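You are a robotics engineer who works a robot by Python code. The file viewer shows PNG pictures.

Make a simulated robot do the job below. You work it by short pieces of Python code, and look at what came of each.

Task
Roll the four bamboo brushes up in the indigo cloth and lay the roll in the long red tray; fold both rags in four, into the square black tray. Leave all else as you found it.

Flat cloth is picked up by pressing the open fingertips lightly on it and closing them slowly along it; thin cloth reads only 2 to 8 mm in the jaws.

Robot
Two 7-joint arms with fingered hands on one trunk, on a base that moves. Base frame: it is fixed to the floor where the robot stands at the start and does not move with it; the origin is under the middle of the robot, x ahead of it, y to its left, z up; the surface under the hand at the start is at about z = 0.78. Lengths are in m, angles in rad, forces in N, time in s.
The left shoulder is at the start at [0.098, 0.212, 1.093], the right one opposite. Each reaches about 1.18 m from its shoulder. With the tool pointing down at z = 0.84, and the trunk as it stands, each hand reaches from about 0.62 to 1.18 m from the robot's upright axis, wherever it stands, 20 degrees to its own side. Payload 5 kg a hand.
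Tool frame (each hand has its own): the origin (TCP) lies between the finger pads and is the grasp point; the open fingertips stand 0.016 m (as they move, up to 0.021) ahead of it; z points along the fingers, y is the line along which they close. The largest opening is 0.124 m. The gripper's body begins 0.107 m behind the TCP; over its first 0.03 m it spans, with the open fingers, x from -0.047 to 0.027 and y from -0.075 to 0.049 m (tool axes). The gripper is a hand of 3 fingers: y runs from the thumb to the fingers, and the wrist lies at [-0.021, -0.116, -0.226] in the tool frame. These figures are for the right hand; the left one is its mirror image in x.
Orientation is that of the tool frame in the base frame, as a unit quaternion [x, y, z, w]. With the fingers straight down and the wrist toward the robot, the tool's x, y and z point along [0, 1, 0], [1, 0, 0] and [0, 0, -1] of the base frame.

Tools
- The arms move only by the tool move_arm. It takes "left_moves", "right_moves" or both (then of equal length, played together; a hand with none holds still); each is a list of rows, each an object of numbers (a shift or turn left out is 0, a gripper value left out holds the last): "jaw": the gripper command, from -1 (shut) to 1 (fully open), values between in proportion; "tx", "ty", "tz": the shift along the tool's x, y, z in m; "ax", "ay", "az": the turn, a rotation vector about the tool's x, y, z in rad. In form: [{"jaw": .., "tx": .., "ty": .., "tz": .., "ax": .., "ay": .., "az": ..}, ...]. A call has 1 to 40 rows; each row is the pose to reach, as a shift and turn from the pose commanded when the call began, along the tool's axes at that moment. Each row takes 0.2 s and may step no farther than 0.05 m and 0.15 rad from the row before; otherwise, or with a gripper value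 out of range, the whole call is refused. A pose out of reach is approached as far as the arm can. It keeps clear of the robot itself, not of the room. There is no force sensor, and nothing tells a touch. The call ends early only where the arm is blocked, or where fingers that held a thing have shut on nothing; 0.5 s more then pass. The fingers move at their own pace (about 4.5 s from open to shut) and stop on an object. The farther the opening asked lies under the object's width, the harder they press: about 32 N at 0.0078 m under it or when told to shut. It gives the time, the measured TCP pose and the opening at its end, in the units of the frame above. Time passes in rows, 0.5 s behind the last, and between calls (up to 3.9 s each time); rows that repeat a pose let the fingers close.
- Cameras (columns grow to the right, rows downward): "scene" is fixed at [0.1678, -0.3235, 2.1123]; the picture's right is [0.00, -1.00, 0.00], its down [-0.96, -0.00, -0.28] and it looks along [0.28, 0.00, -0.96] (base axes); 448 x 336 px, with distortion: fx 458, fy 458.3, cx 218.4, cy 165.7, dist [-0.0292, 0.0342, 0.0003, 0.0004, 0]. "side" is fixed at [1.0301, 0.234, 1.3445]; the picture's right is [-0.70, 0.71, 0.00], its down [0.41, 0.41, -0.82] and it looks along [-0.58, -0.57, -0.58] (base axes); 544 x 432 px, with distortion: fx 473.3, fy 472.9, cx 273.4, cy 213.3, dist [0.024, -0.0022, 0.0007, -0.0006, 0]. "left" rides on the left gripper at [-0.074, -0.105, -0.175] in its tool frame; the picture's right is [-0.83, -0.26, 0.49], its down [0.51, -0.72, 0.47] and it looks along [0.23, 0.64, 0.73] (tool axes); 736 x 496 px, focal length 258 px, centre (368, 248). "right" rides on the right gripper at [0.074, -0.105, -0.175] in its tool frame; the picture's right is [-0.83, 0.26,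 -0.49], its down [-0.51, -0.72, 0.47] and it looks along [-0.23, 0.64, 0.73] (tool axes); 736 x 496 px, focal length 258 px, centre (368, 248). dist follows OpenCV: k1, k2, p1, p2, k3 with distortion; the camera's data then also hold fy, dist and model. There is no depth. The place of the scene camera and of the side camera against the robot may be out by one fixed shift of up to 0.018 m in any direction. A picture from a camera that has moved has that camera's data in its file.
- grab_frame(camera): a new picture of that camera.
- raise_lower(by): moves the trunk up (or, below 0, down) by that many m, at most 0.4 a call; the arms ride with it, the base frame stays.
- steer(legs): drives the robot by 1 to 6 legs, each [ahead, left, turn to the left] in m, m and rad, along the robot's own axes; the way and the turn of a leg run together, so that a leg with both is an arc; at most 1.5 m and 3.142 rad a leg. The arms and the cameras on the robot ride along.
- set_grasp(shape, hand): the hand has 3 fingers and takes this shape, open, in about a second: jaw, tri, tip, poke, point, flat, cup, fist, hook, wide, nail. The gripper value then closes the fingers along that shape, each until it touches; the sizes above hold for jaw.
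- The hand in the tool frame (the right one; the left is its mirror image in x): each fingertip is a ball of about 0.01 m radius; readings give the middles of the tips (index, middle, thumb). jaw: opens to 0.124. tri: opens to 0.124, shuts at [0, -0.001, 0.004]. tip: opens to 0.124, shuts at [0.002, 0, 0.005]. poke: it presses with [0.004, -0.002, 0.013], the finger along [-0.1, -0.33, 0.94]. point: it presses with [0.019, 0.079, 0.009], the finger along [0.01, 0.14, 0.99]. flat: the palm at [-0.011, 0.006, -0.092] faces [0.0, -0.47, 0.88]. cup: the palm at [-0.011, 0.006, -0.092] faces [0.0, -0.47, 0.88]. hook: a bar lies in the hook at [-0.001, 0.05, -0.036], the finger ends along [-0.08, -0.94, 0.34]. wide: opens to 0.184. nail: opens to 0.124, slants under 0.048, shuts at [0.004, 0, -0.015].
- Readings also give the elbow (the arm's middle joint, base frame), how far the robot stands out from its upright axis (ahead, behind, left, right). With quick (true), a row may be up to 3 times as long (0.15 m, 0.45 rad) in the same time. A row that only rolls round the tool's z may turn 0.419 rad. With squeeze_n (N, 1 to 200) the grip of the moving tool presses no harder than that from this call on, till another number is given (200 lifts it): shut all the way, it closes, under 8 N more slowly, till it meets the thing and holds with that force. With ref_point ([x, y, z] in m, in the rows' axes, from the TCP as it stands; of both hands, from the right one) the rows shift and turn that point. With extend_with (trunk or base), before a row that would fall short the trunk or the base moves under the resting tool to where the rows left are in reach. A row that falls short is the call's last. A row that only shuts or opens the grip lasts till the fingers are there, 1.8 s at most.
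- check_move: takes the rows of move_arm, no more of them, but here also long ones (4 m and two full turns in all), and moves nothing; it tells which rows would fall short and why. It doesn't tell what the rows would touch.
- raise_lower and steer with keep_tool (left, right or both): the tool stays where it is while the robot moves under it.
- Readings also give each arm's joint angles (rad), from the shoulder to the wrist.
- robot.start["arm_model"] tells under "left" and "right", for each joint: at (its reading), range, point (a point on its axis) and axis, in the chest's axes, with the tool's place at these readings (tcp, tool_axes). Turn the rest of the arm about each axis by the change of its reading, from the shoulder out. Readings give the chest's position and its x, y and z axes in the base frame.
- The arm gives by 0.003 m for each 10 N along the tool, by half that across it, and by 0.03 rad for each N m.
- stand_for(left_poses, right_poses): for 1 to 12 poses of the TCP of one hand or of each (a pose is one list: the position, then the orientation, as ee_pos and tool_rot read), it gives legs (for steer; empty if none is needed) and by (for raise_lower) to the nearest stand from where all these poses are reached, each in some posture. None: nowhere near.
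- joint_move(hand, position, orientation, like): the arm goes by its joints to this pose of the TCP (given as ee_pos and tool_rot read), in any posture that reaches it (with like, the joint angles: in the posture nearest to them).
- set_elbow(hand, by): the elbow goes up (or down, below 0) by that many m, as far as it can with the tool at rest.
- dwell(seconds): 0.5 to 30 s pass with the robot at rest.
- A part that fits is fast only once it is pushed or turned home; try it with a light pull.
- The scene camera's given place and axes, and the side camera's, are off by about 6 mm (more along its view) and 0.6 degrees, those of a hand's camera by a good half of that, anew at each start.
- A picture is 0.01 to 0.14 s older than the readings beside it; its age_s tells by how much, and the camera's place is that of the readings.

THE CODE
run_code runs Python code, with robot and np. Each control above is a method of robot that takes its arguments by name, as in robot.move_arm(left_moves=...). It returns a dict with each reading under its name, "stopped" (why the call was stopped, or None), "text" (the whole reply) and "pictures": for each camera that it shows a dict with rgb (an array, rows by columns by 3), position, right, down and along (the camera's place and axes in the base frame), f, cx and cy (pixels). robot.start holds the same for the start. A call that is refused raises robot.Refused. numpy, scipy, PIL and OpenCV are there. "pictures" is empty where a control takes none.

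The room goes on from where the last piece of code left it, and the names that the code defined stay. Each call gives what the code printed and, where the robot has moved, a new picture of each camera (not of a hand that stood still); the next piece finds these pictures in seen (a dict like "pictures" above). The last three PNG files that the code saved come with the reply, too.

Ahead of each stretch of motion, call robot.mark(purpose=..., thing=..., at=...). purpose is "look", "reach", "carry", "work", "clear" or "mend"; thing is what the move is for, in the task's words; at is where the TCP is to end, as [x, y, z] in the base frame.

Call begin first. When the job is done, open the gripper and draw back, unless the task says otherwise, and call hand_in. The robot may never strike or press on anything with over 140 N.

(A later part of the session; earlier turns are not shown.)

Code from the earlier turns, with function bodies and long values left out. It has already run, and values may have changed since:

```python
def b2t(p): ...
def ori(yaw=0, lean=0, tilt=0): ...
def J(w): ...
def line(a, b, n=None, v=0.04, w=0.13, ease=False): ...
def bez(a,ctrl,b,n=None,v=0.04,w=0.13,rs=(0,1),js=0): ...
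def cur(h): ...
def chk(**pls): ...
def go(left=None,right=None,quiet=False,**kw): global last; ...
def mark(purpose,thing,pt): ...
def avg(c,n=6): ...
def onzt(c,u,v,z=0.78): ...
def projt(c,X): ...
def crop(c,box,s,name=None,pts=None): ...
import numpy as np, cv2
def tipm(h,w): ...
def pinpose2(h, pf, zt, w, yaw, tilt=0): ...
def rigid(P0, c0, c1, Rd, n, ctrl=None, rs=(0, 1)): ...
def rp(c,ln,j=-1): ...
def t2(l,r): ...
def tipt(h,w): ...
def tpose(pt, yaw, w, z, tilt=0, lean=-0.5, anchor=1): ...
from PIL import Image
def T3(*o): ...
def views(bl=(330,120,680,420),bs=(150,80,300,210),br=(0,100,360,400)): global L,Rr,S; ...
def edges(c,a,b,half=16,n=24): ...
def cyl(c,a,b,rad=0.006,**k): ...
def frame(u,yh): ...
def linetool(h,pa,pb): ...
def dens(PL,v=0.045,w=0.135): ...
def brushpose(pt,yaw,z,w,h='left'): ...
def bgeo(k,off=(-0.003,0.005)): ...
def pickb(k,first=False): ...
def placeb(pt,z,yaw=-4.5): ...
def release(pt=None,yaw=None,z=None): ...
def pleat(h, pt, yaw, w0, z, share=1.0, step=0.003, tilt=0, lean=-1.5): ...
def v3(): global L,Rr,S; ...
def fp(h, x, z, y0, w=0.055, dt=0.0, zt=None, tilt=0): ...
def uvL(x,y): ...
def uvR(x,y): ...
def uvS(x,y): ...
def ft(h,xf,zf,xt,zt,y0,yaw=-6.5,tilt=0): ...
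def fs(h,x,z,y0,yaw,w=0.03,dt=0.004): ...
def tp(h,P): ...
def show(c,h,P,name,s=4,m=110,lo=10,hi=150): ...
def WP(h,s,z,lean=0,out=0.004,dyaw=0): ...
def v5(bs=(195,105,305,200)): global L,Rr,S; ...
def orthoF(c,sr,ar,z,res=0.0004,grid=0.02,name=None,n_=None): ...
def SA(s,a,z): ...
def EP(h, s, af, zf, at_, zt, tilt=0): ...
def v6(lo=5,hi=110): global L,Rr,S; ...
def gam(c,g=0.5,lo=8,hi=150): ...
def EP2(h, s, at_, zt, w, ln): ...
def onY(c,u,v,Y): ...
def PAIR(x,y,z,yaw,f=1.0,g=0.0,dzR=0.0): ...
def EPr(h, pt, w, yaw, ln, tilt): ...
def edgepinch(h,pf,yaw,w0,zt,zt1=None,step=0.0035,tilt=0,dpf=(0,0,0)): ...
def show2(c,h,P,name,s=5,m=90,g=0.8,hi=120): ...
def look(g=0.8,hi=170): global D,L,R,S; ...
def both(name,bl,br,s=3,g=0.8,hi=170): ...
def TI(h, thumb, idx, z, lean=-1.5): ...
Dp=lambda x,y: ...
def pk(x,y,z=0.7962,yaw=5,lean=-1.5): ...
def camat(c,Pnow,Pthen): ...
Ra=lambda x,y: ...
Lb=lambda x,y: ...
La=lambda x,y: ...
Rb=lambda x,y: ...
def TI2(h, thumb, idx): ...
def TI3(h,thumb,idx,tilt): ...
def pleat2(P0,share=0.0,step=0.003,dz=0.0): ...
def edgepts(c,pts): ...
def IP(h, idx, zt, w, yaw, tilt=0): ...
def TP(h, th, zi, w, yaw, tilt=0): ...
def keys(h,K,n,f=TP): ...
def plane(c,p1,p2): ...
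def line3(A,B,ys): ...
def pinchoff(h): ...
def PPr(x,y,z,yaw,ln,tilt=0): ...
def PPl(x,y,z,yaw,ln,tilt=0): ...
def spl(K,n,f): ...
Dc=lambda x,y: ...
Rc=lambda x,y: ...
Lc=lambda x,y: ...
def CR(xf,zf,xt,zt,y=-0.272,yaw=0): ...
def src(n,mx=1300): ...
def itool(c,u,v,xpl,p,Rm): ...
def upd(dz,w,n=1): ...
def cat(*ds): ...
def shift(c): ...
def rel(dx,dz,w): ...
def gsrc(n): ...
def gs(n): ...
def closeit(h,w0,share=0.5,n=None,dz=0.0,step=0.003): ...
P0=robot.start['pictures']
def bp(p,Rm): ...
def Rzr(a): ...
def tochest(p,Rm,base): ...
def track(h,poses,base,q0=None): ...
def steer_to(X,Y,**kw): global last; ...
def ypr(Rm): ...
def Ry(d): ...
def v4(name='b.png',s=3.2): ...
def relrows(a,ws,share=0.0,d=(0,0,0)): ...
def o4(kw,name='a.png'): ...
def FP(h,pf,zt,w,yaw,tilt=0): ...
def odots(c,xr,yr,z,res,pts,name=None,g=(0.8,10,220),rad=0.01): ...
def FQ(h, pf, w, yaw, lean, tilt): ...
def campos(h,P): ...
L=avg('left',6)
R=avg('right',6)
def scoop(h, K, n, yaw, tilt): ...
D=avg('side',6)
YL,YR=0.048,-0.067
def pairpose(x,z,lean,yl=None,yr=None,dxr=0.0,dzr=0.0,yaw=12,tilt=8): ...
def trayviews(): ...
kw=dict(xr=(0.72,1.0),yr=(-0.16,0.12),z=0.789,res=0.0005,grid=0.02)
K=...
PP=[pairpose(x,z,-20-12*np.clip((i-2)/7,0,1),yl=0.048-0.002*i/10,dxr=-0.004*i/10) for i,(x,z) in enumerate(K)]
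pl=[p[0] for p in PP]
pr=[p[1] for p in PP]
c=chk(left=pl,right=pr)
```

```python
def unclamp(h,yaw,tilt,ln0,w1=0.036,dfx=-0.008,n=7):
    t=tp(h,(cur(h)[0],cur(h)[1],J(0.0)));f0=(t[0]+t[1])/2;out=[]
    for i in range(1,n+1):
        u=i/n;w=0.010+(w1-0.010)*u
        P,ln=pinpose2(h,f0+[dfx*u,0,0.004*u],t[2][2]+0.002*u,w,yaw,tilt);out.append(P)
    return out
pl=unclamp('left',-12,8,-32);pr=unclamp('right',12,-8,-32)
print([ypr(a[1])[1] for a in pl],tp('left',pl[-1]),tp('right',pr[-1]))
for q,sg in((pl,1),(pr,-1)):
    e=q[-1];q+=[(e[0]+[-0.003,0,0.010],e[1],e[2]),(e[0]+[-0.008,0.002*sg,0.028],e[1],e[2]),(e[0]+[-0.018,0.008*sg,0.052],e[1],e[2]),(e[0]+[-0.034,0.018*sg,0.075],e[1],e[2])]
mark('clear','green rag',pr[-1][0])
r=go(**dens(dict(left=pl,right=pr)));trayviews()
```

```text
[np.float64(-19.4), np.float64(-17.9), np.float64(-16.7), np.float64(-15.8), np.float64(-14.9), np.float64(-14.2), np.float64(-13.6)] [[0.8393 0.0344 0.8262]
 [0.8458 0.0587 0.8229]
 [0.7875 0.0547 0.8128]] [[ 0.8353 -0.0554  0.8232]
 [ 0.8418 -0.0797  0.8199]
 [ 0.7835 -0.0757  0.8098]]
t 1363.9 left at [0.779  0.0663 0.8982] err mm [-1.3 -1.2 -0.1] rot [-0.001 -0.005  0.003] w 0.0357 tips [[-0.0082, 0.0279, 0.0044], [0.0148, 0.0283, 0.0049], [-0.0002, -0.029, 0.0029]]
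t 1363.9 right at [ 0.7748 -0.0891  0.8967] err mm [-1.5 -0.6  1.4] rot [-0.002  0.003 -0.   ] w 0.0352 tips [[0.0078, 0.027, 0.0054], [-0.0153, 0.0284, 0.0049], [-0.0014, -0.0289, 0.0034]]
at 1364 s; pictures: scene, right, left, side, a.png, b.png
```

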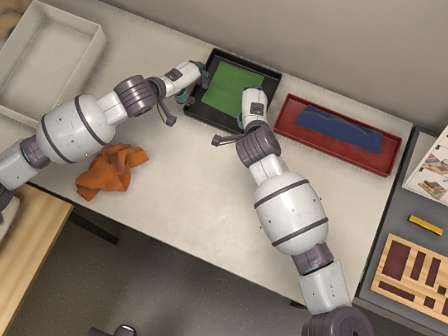

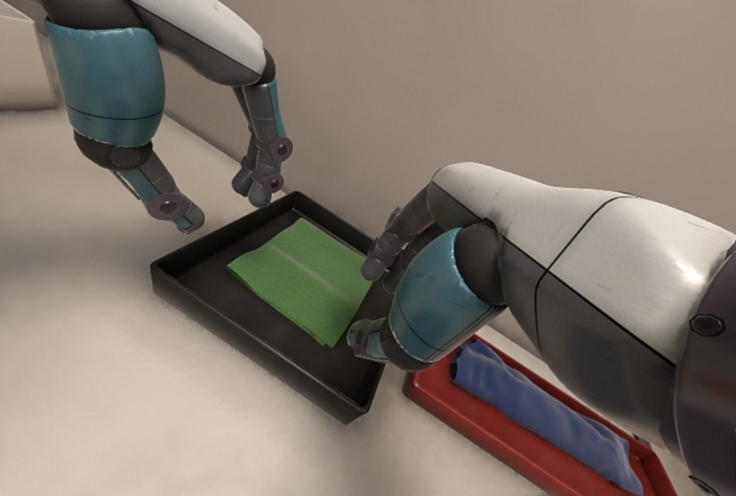

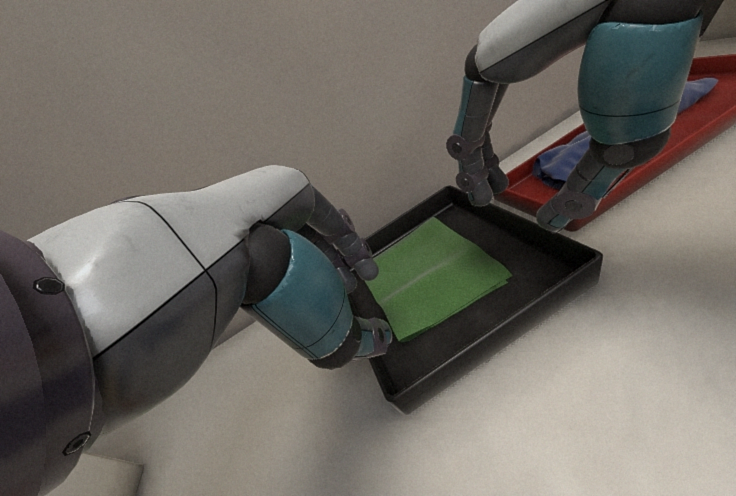

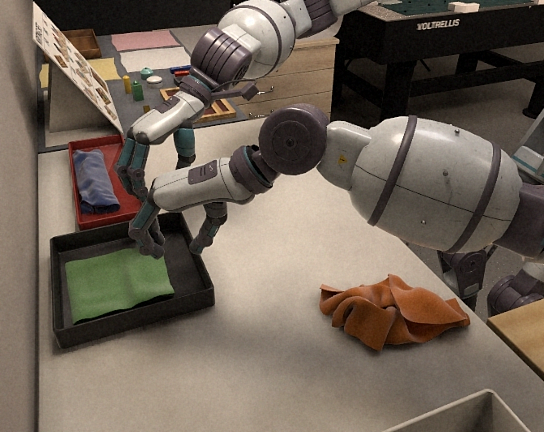

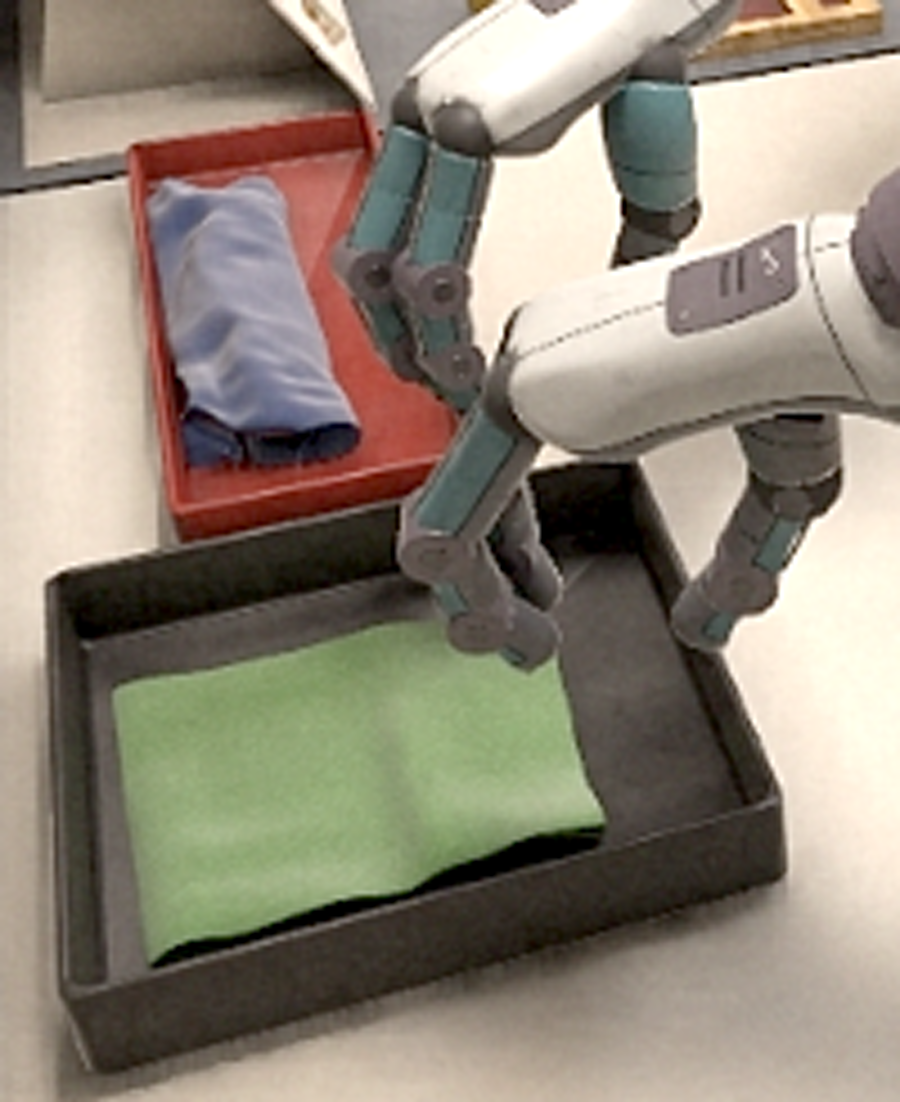

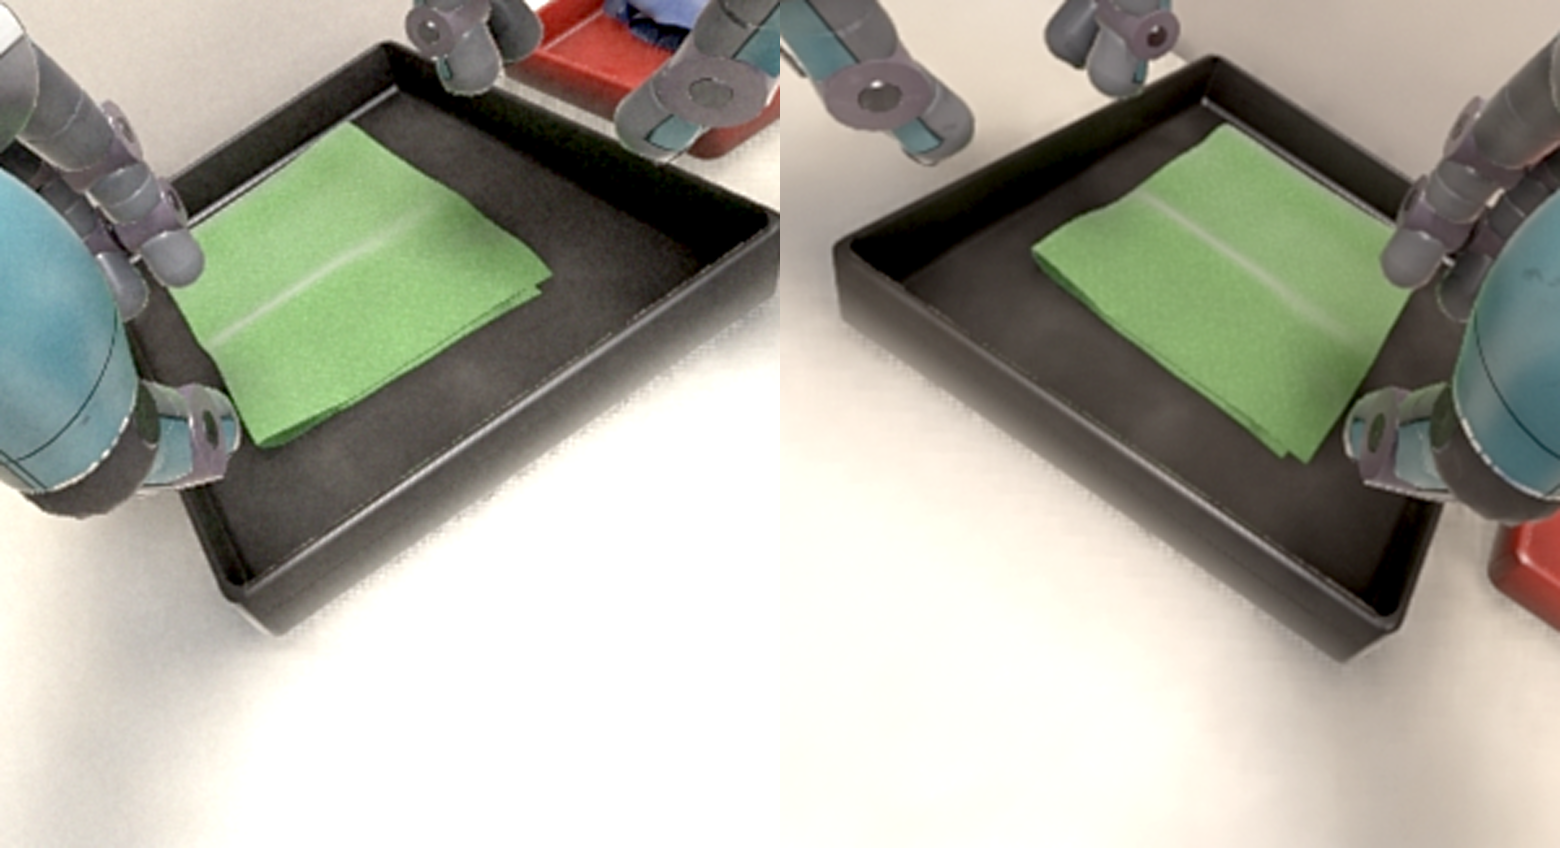

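```python
print('top B',T3((L,300+551/2.6,170+273/2.6),(R,130+(1305-780)/2.6,170+461/2.6)))
print('top A',T3((L,300+542/2.6,170+293/2.6),(R,130+(1283-780)/2.6,170+456/2.6)))
print('top F',T3((L,300+260/2.6,170+443/2.6),(R,130+(1033-780)/2.6,170+250/2.6),(D,40+604/4.5+2,110+825/4.5)))
print('far right',T3((L,300+351/2.6,170+124/2.6),(D,40+113/4.5+2,110+690/4.5)),'far left',T3((R,130+(1226-780)/2.6,170+125/2.6),(D,40+150/4.5+2,110+962/4.5)))
o4(kw)
```

```text
top B (array([ 0.7963, -0.0871,  0.7801]), [0.0021, 0.0021])
top A (array([ 0.7927, -0.0777,  0.7782]), [0.0014, 0.0014])
top F (array([0.7927, 0.0622, 0.8012]), [0.0025, 0.0018, 0.0015])
far right (array([ 0.9505, -0.0859,  0.7956]), [0.0002, 0.0002]) far left (array([0.9452, 0.0615, 0.7937]), [0.0002, 0.0002])
at 1364 s; pictures: a.png
```

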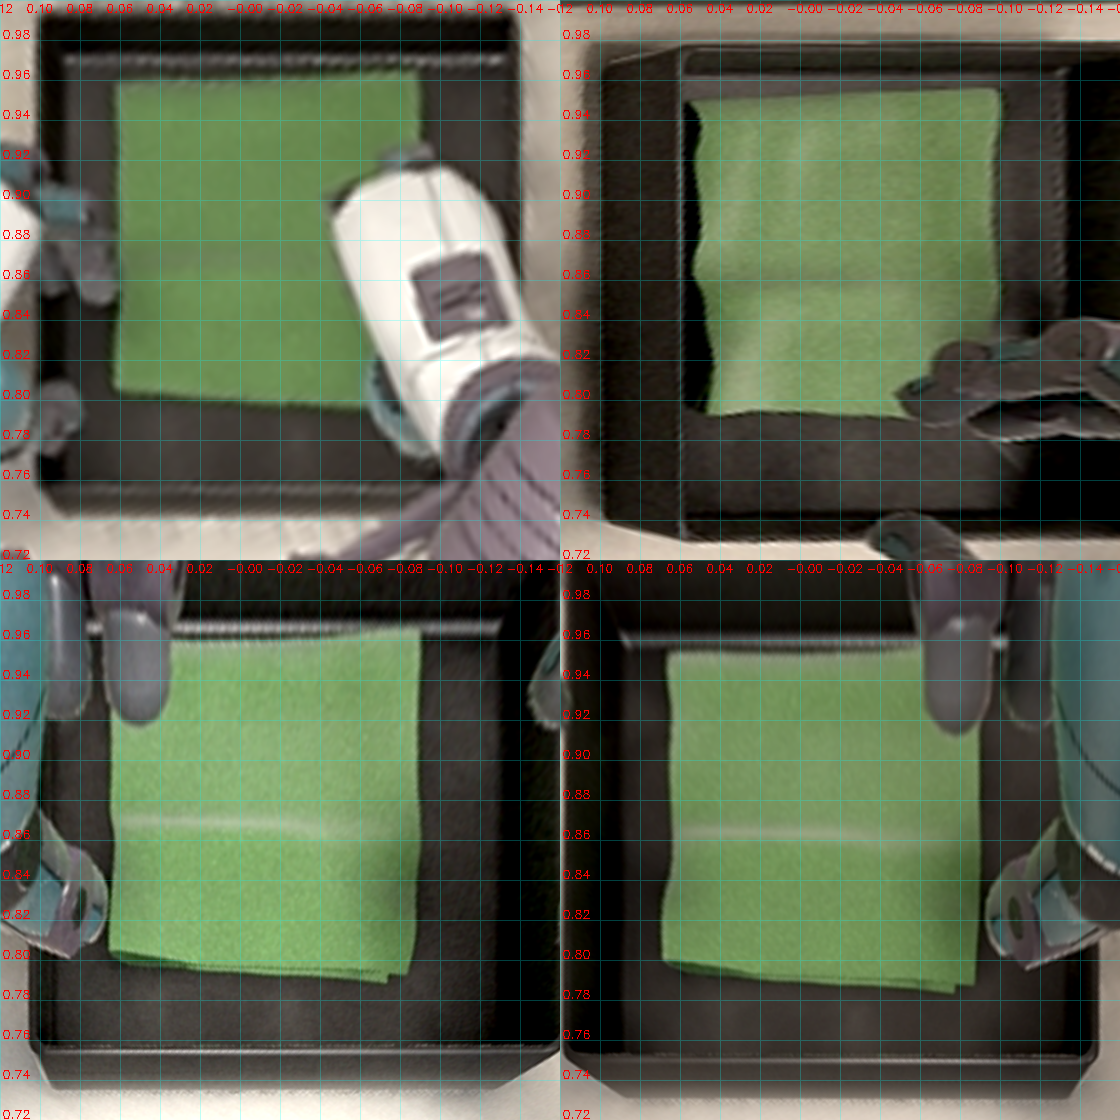

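```python
aL,aR=cur('left'),cur('right')
bL=(np.array([0.575,0.315,0.905]),ori(-35,-5,0),J(0.04));bR=(np.array([0.585,0.075,0.895]),ori(35,-5,0),J(0.04))
pl=bez(aL,[(0.72,0.14,0.94),(0.62,0.27,0.93)],bL,n=11);pr=bez(aR,[(0.72,-0.06,0.93),(0.63,0.03,0.92)],bR,n=11)
c=chk(left=pl,right=pr)
if 'every row' in c['text']:
    mark('reach','orange rag, two corners',bR[0])
    r=go(left=pl,right=pr);L=avg('left',5);R=avg('right',5);S=avg('scene',5);D=avg('side',5)
    kw=dict(xr=(0.35,0.63),yr=(0.08,0.34),z=0.79,res=0.00045,grid=0.02);o4(kw)
```

```text
CHECK every row is in reach
left fingertips at the last pose, as now bent (base frame): [[0.66, 0.028, 0.902], [0.68, 0.041, 0.902], [0.638, 0.082, 0.899]]
right fingertips at the last pose, as now bent (base frame): [[0.59, -0.153, 0.893], [0.596, -0.176, 0.893], [0.537, -0.173, 0.889]]
t 1367.4 left at [0.5745 0.3151 0.9049] err mm [-0.5  0.1 -0.1] rot [0.002 0.001 0.   ] w 0.0396 tips [[-0.0091, 0.0292, 0.0048], [0.0149, 0.0304, 0.0049], [-0.0002, -0.0291, 0.0027]]
t 1367.4 right at [0.5836 0.0747 0.896 ] err mm [-1.4 -0.3  1. ] rot [ 0.001 -0.001 -0.005] w 0.0396 tips [[0.0076, 0.0295, 0.0051], [-0.0158, 0.0298, 0.0051], [0.0005, -0.031, 0.0037]]
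at 1367 s; pictures: scene, right, left, side, a.png
```

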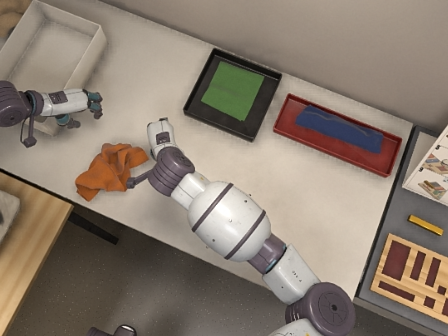

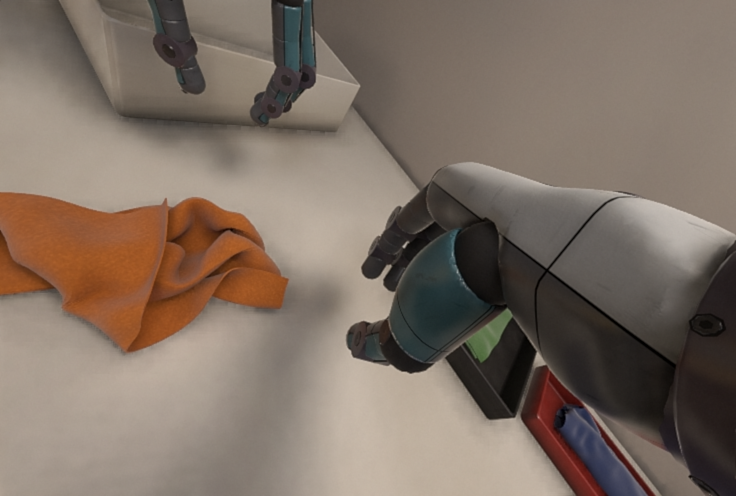

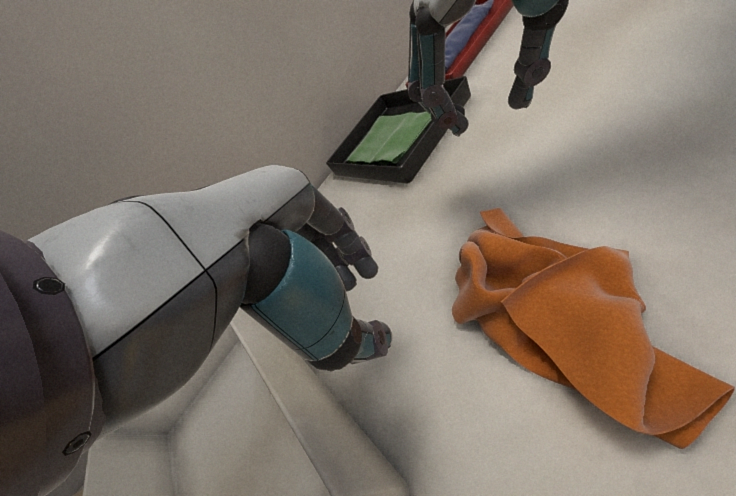

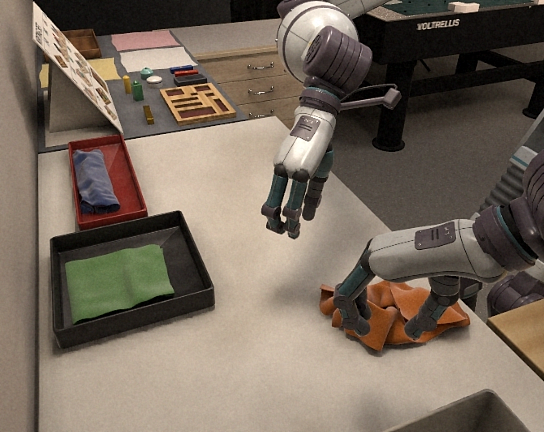

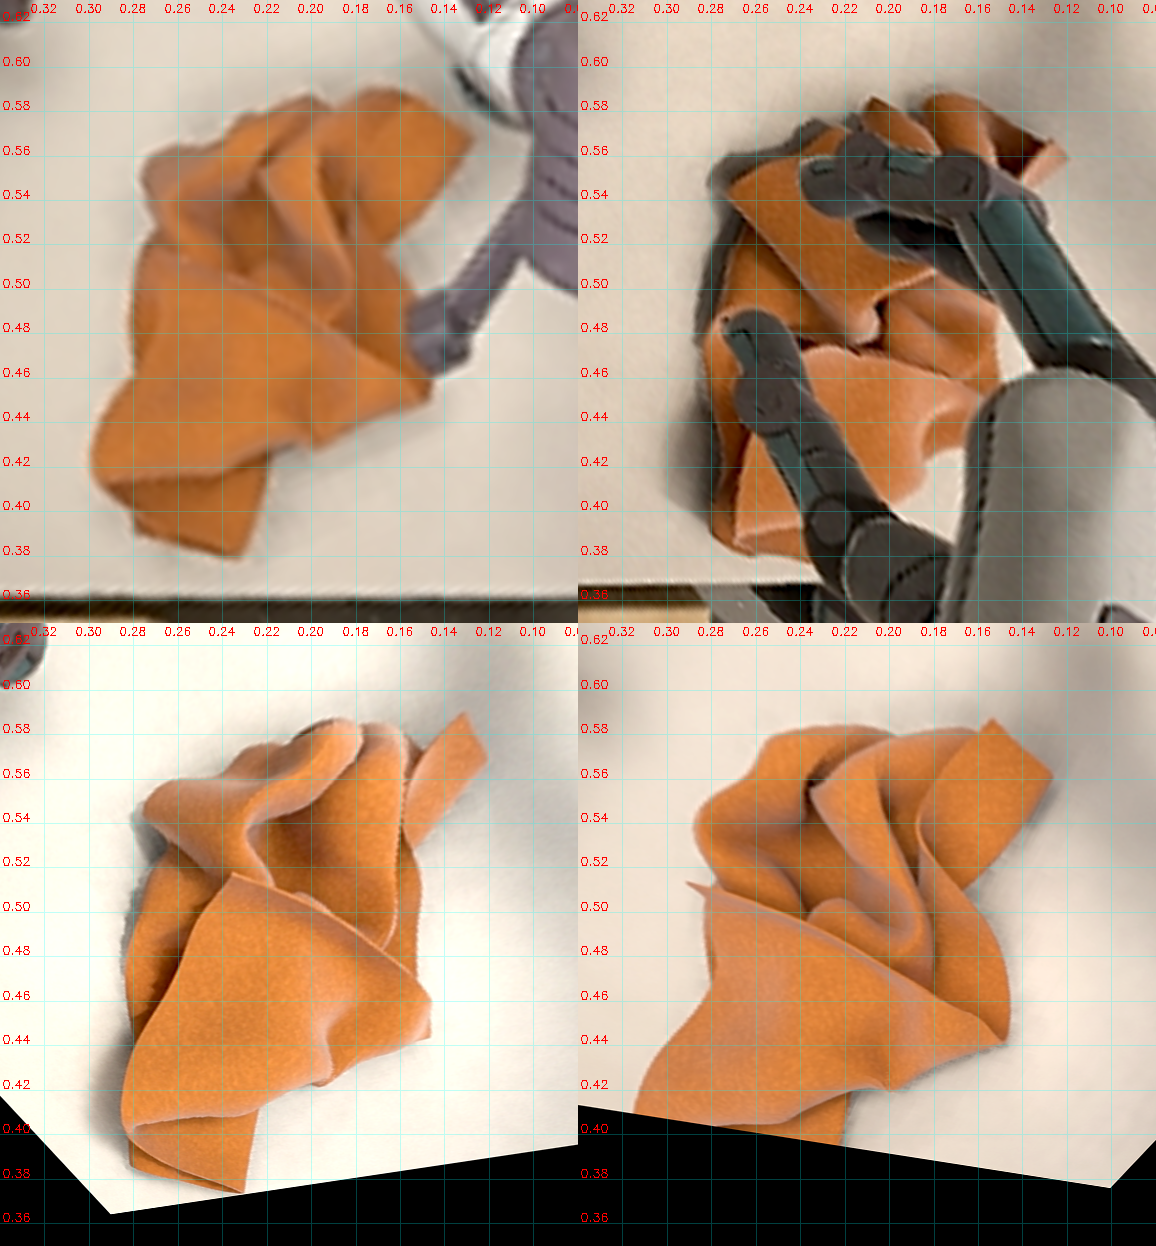

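```python
crop(gam(L,0.7,15,130),(440,195,700,400),5.5,'a.png');crop(gam(R,0.7,15,160),(50,180,305,365),5.5,'b.png');
crop(gam(P0['side'],0.7,10,170),(310,265,480,362),8.5,'c.png');
```

```text
at 1367 s; pictures: a.png, b.png, c.png
```

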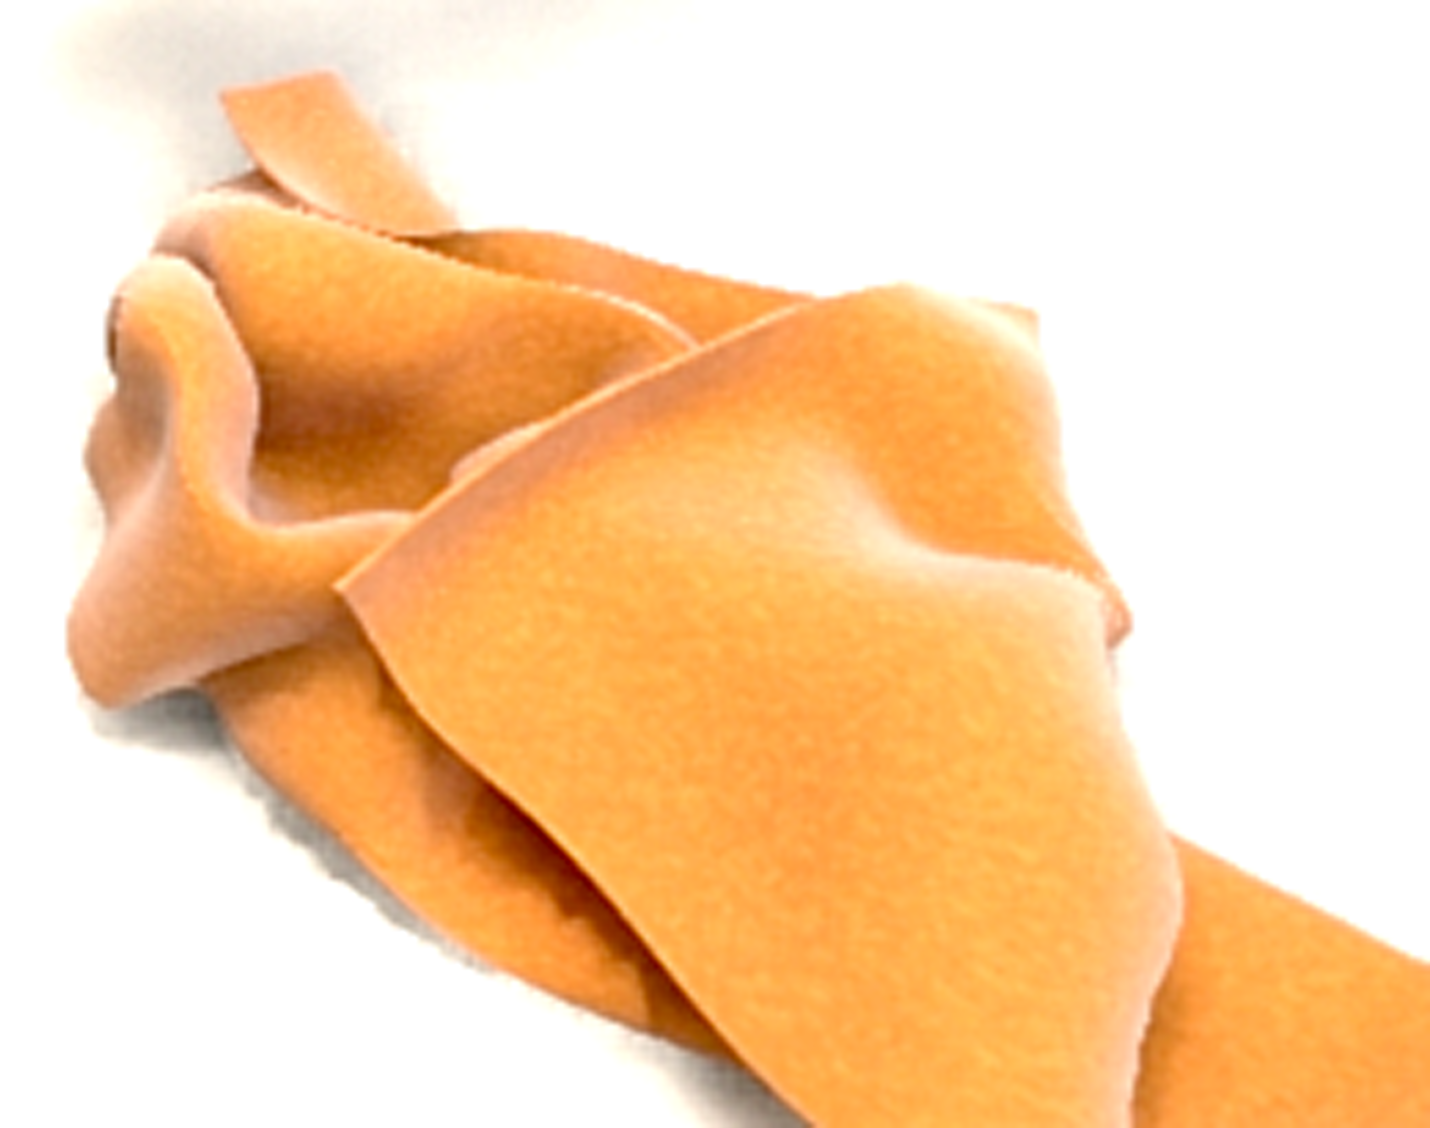

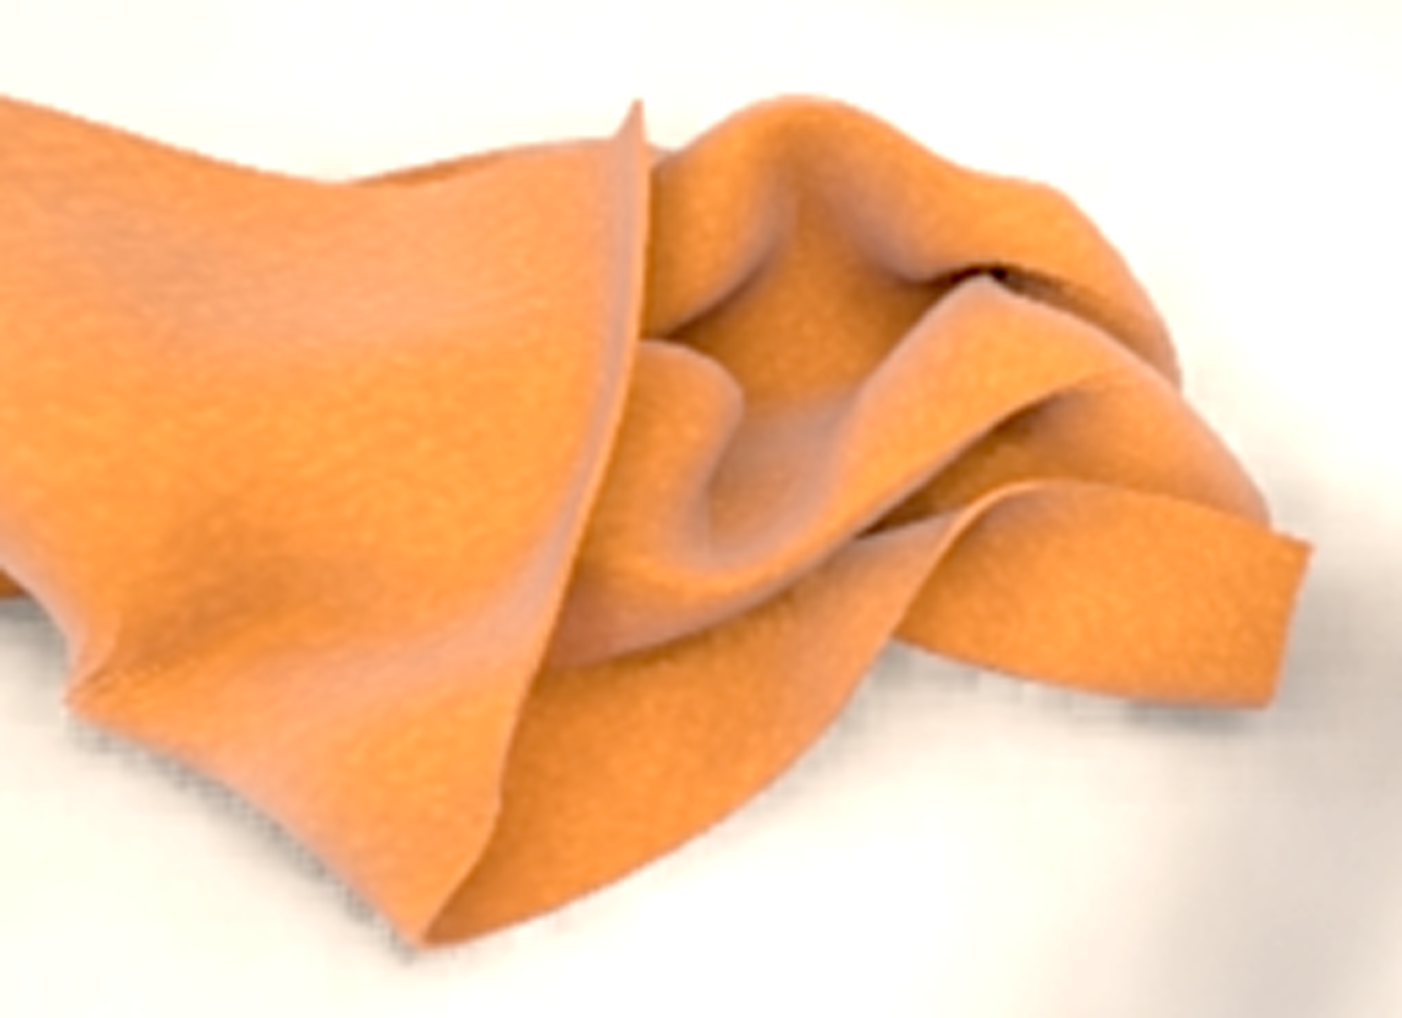

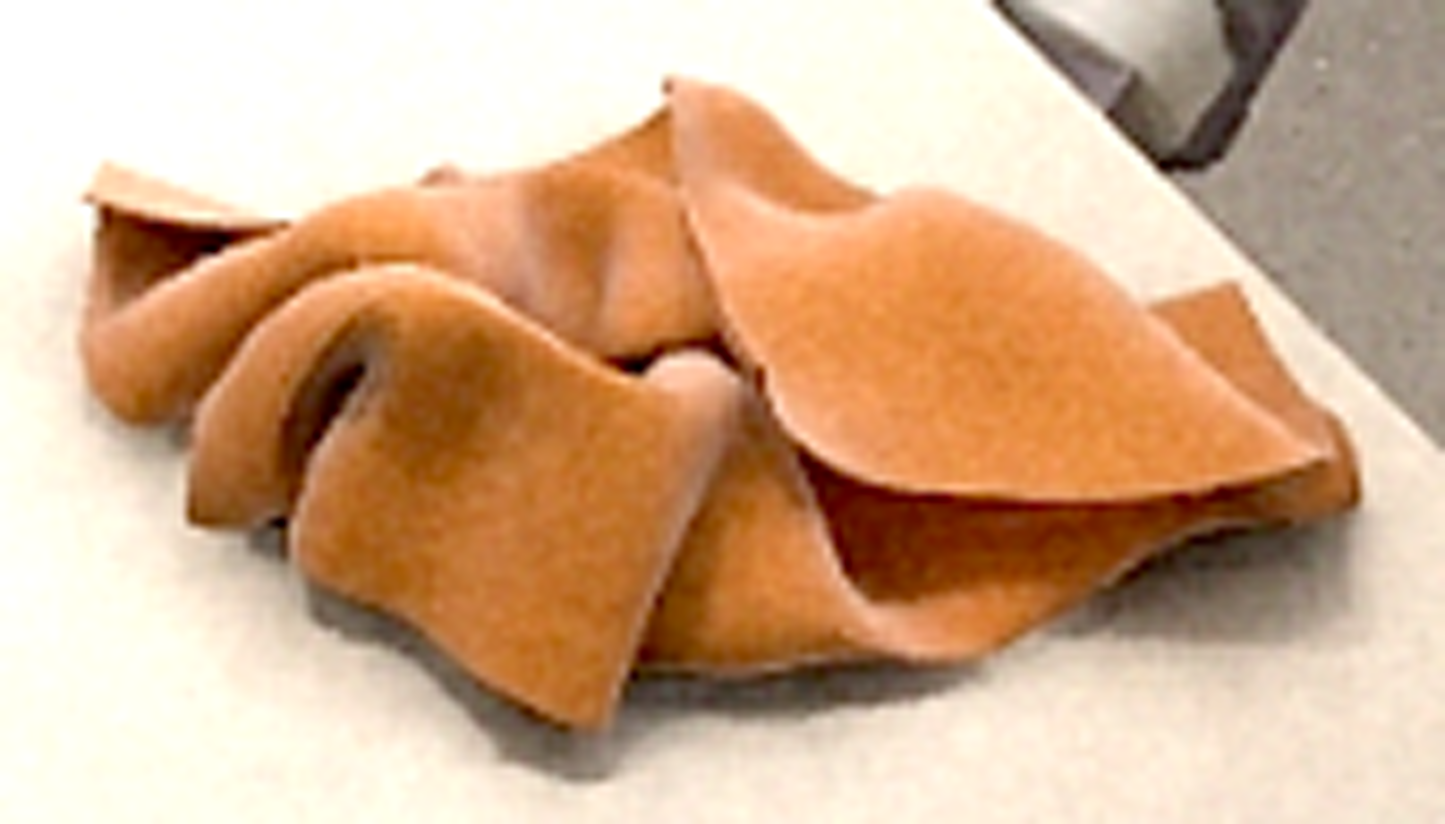

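```python
Lp=lambda u,v:(L,440+u/5.5-0.5+0.09,195+v/5.5-0.5+0.09);Rp_=lambda u,v:(R,50+u/5.5-0.41,180+v/5.5-0.41);Dp=lambda u,v:(P0['side'],310+u/8.5-0.44+2,265+v/8.5-0.44)
print('d',T3(Lp(334,585),Rp_(638,98)),T3(Lp(334,585),Rp_(638,98),Dp(752,372)))
print('a tip',T3(Lp(220,95),Rp_(1312,545)),T3(Lp(220,95),Rp_(1312,545),Dp(85,197)))
print('a fold end',T3(Lp(332,71),Rp_(1272,708)),T3(Rp_(1272,708),Dp(105,162)))
print('hem fold',T3(Lp(1038,312),Rp_(428,945)))
def curve3(c1,p1,c2,p2,n=12):
    # match polyline p1 (cam c1) to dense polyline p2 (cam c2) by the smallest ray gap
    from scipy.interpolate import interp1d
    p2=np.array(p2,float);s=np.r_[0,np.cumsum(np.linalg.norm(np.diff(p2,axis=0),axis=1))];q=interp1d(s,p2,axis=0)(np.linspace(0,s[-1],150))
    for p in p1:
        best=min(((T3(c1(*p),c2(*x)),i) for i,x in enumerate(q)),key=lambda t:t[0][1][0]);print(p,best[0][0],best[0][1][0],best[1])
print('hem d->right');curve3(Rp_,[(648,170),(645,260),(635,360),(605,470),(555,630)],Lp,[(334,585),(400,525),(470,470),(560,415),(700,345),(820,298),(905,285)])
print('hem d->near');curve3(Lp,[(370,640),(420,715),(520,805),(620,915)],Rp_,[(638,98),(615,138),(540,150),(450,175),(330,183),(200,155),(100,120),(0,95)])
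print('hem a');curve3(Rp_,[(1230,512),(1150,492),(1050,481),(990,497),(930,570)],Lp,[(220,95),(245,145),(280,188),(340,220),(400,236),(470,231),(560,234)])
```

```text
d (array([0.502 , 0.251 , 0.8392]), [0.0012, 0.0012]) (array([0.5023, 0.251 , 0.8386]), [0.001, 0.0014, 0.0004])
a tip (array([0.5768, 0.147 , 0.8114]), [0.0008, 0.0008]) (array([0.5759, 0.1474, 0.8122]), [0.0011, 0.0008, 0.0009])
a fold end (array([0.5629, 0.1249, 0.7951]), [0.0027, 0.0027]) (array([0.5592, 0.125 , 0.7954]), [0.0008, 0.0008])
hem fold (array([0.4428, 0.1478, 0.7913]), [0.0005, 0.0005])
hem d->right
(648, 170) [0.497  0.2351 0.8409] 0.0 26
(645, 260) [0.4921 0.2212 0.8374] 0.0001 47
(635, 360) [0.4861 0.2071 0.8328] 0.0 69
(605, 470) [0.4776 0.1922 0.8294] 0.0001 95
(555, 630) [0.4658 0.1733 0.823 ] 0.0001 129
hem d->near
(370, 640) [0.4986 0.2535 0.8275] 0.0001 9
(420, 715) [0.4897 0.259  0.8188] 0.0001 27
(520, 805) [0.4749 0.2634 0.8103] 0.0001 54
(620, 915) [0.4591 0.2711 0.8068] 0.0001 87
hem a
(1230, 512) [0.5649 0.1594 0.8111] 0.0 24
(1150, 492) [0.5526 0.1681 0.8125] 0.0001 45
(1050, 481) [0.5362 0.1745 0.817 ] 0.0 72
(990, 497) [0.5259 0.1748 0.8177] 0.0 93
(930, 570) [0.5136 0.1674 0.8133] 0.0 127
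at 1367 s; pictures: none, as the robot has not moved
```

```python
def CLP(h,P,yaw,lean,tilt,w=0.0,fo=0.5):
    # P: point between index and thumb when shut; fo: share of the opening taken by the fingers
    Rm=ori(yaw,lean,tilt);t=tipm(h,0.0);o=(t[0]+t[2])/2
    return (np.array(P,float)-Rm@o+Rm[:,1]*w*(fo-0.5),Rm,J(w) if w>0 else -1)
Pd=np.array([0.490,0.238,0.826]);Pa=np.array([0.556,0.140,0.809])
OL=CLP('left',Pd,-19,12,20,0.032,0.45);OR=CLP('right',Pa,35,16,-8,0.029,0.82)
print(tp('left',OL),tp('right',OR))
HL=(OL[0]+[0.003,0,0.036],OL[1],OL[2]);HR=(OR[0]+[0.002,0,0.036],OR[1],OR[2])
pl=bez(cur('left'),[(0.52,0.27,0.905)],HL,n=8);pr=bez(cur('right'),[(0.57,0.125,0.89)],HR,n=8)
print(campos('left',HL),campos('right',HR))
c=chk(left=pl+[OL],right=pr+[OR])
def show3(c,h,P,box,s,g=(0.7,15,150)):
    im=crop(gam(c,*g),box,s)
    for q in tp(h,P):
        u,v=projt(c,q)[0];d=np.linalg.norm(q-b2t(c['position']));cv2.circle(im,(int((u-box[0]+.5)*s),int((v-box[1]+.5)*s)),int(0.01/d*c['f']*s),(0,255,255),1)
    return im
if 'every row' in c['text']:
    mark('reach','orange rag, two corners',OR[0])
    r=go(left=pl,right=pr);look()
    Image.fromarray(show3(L,'left',OL,(300,190,520,390),5)).save('a.png');Image.fromarray(show3(R,'right',OR,(220,190,440,390),5,g=(0.7,15,170))).save('b.png')
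```

```text
[[0.5116 0.2259 0.8219]
 [0.5181 0.2488 0.8134]
 [0.4655 0.2511 0.8309]] [[0.5802 0.1625 0.7997]
 [0.5942 0.1417 0.7962]
 [0.5464 0.1277 0.8132]]
[0.4317 0.255  1.0722] [0.5004 0.1532 1.0513]
CHECK every row is in reach
left fingertips at the last pose, as now bent (base frame): [[0.561, -0.001, 0.821], [0.576, 0.016, 0.813], [0.525, 0.045, 0.832]]
right fingertips at the last pose, as now bent (base frame): [[0.6, -0.084, 0.799], [0.605, -0.107, 0.795], [0.545, -0.103, 0.815]]
t 1369.7 left at [0.4938 0.2429 0.8647] err mm [-0.8 -0.6 -0.1] rot [-0.002 -0.004 -0.001] w 0.032 tips [[-0.0088, 0.0266, 0.0051], [0.0154, 0.0249, 0.0056], [0.0003, -0.0273, 0.0034]]
t 1369.7 right at [0.5681 0.1417 0.8469] err mm [-1.6 -0.3  1. ] rot [-0.001 -0.     0.001] w 0.0302 tips [[0.0075, 0.0235, 0.0051], [-0.0163, 0.0243, 0.0048], [0.0003, -0.0259, 0.0025]]
at 1370 s; pictures: scene, right, left, side, a.png, b.png
```

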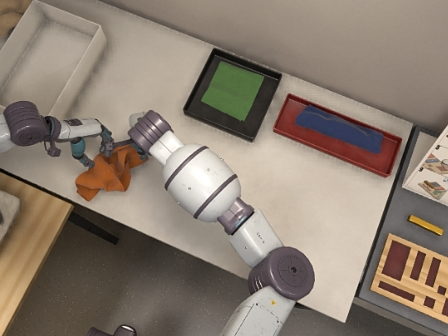

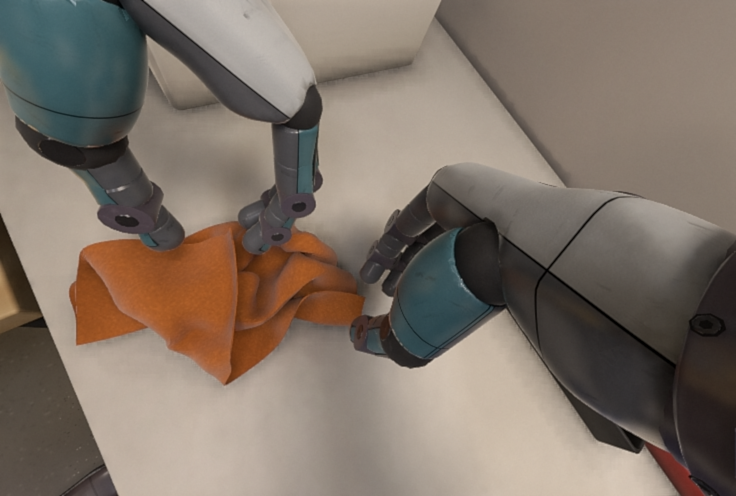

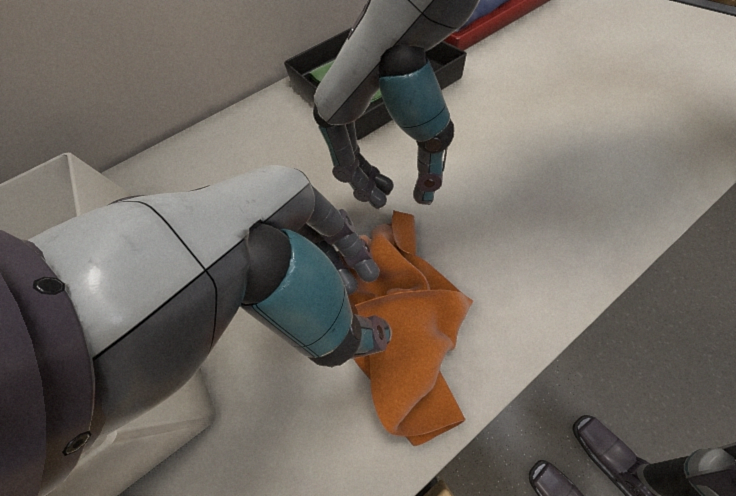

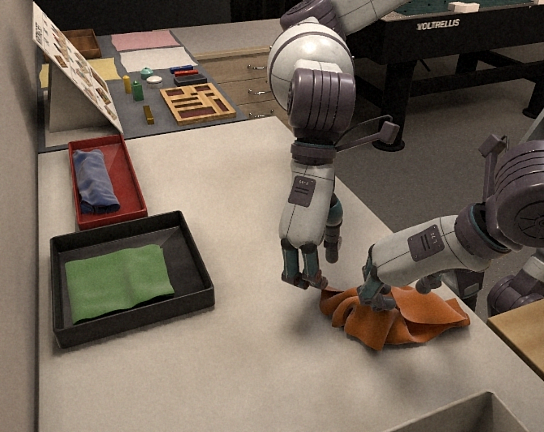

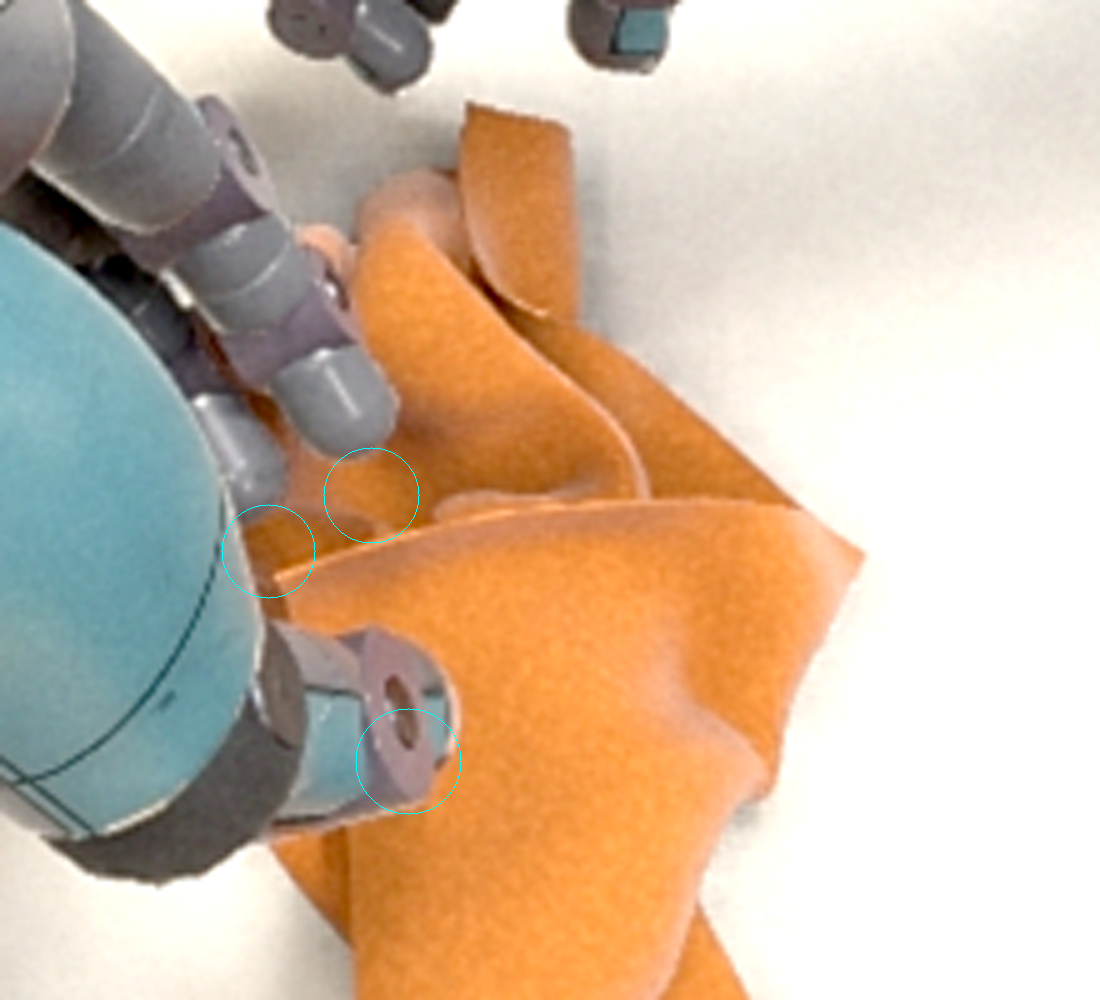

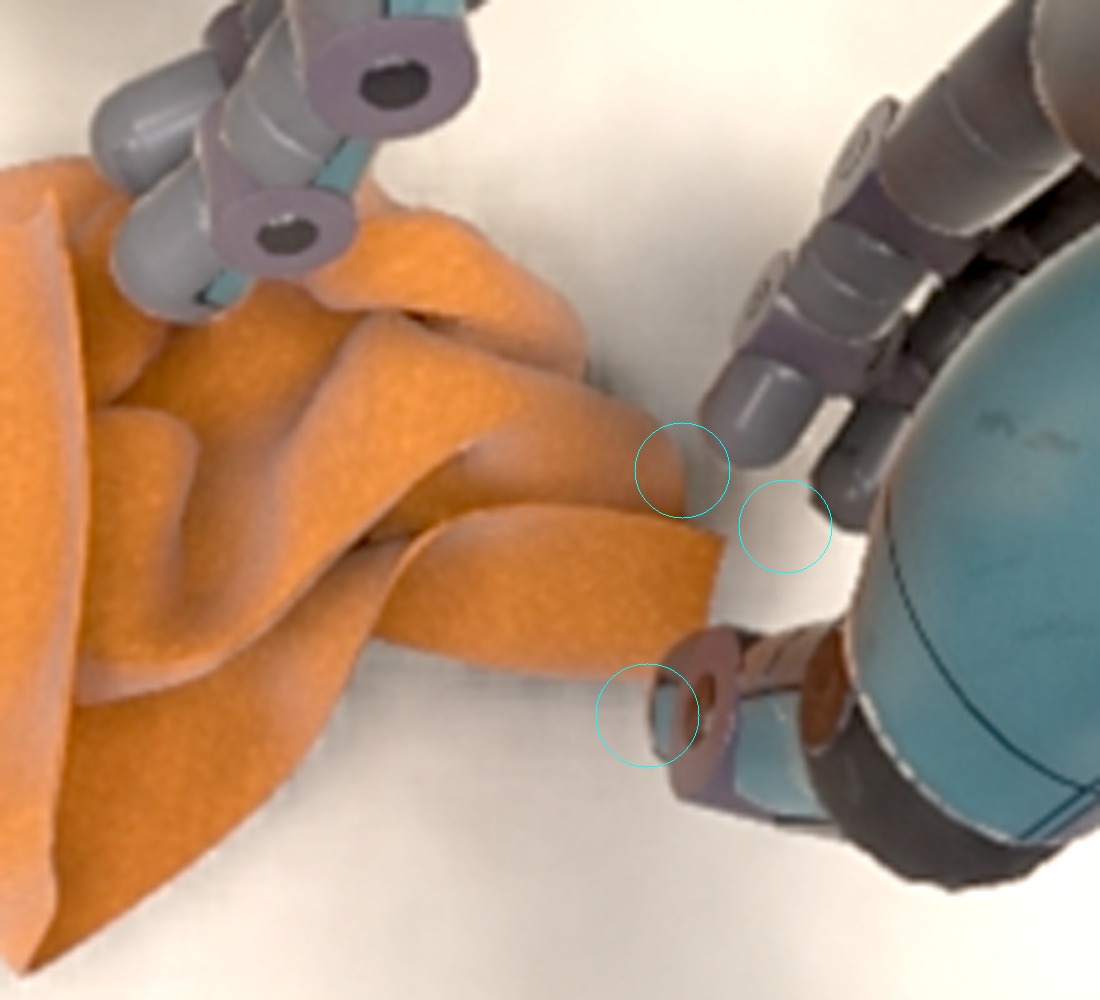

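```python
OR2=(OR[0]+[0.005,-0.001,0.0],OR[1],OR[2])
r=go(left=line(cur('left'),OL,n=5,ease=True),right=line(cur('right'),OR2,n=5,ease=True));look()
CL=CLP('left',Pd,-19,14,20);CR=CLP('right',Pa,35,22,-8)
Image.fromarray(show3(L,'left',CL,(290,170,490,370),5.5)).save('a.png');Image.fromarray(show3(R,'right',CR,(220,190,420,390),5.5,g=(0.7,15,170))).save('b.png')
```

```text
t 1371.0 left at [0.4911 0.2437 0.8284] err mm [-0.5  0.1 -0.4] rot [-0.002 -0.004 -0.001] w 0.0319 tips [[-0.0088, 0.0266, 0.0051], [0.0154, 0.0249, 0.0056], [0.0003, -0.0273, 0.0034]]
t 1371.0 right at [0.572  0.141  0.8105] err mm [-0.7  0.1  0.6] rot [-0.001 -0.     0.001] w 0.0302 tips [[0.0075, 0.0235, 0.0051], [-0.0163, 0.0243, 0.0048], [0.0003, -0.0259, 0.0025]]
at 1371 s; pictures: scene, right, left, side, a.png, b.png
```

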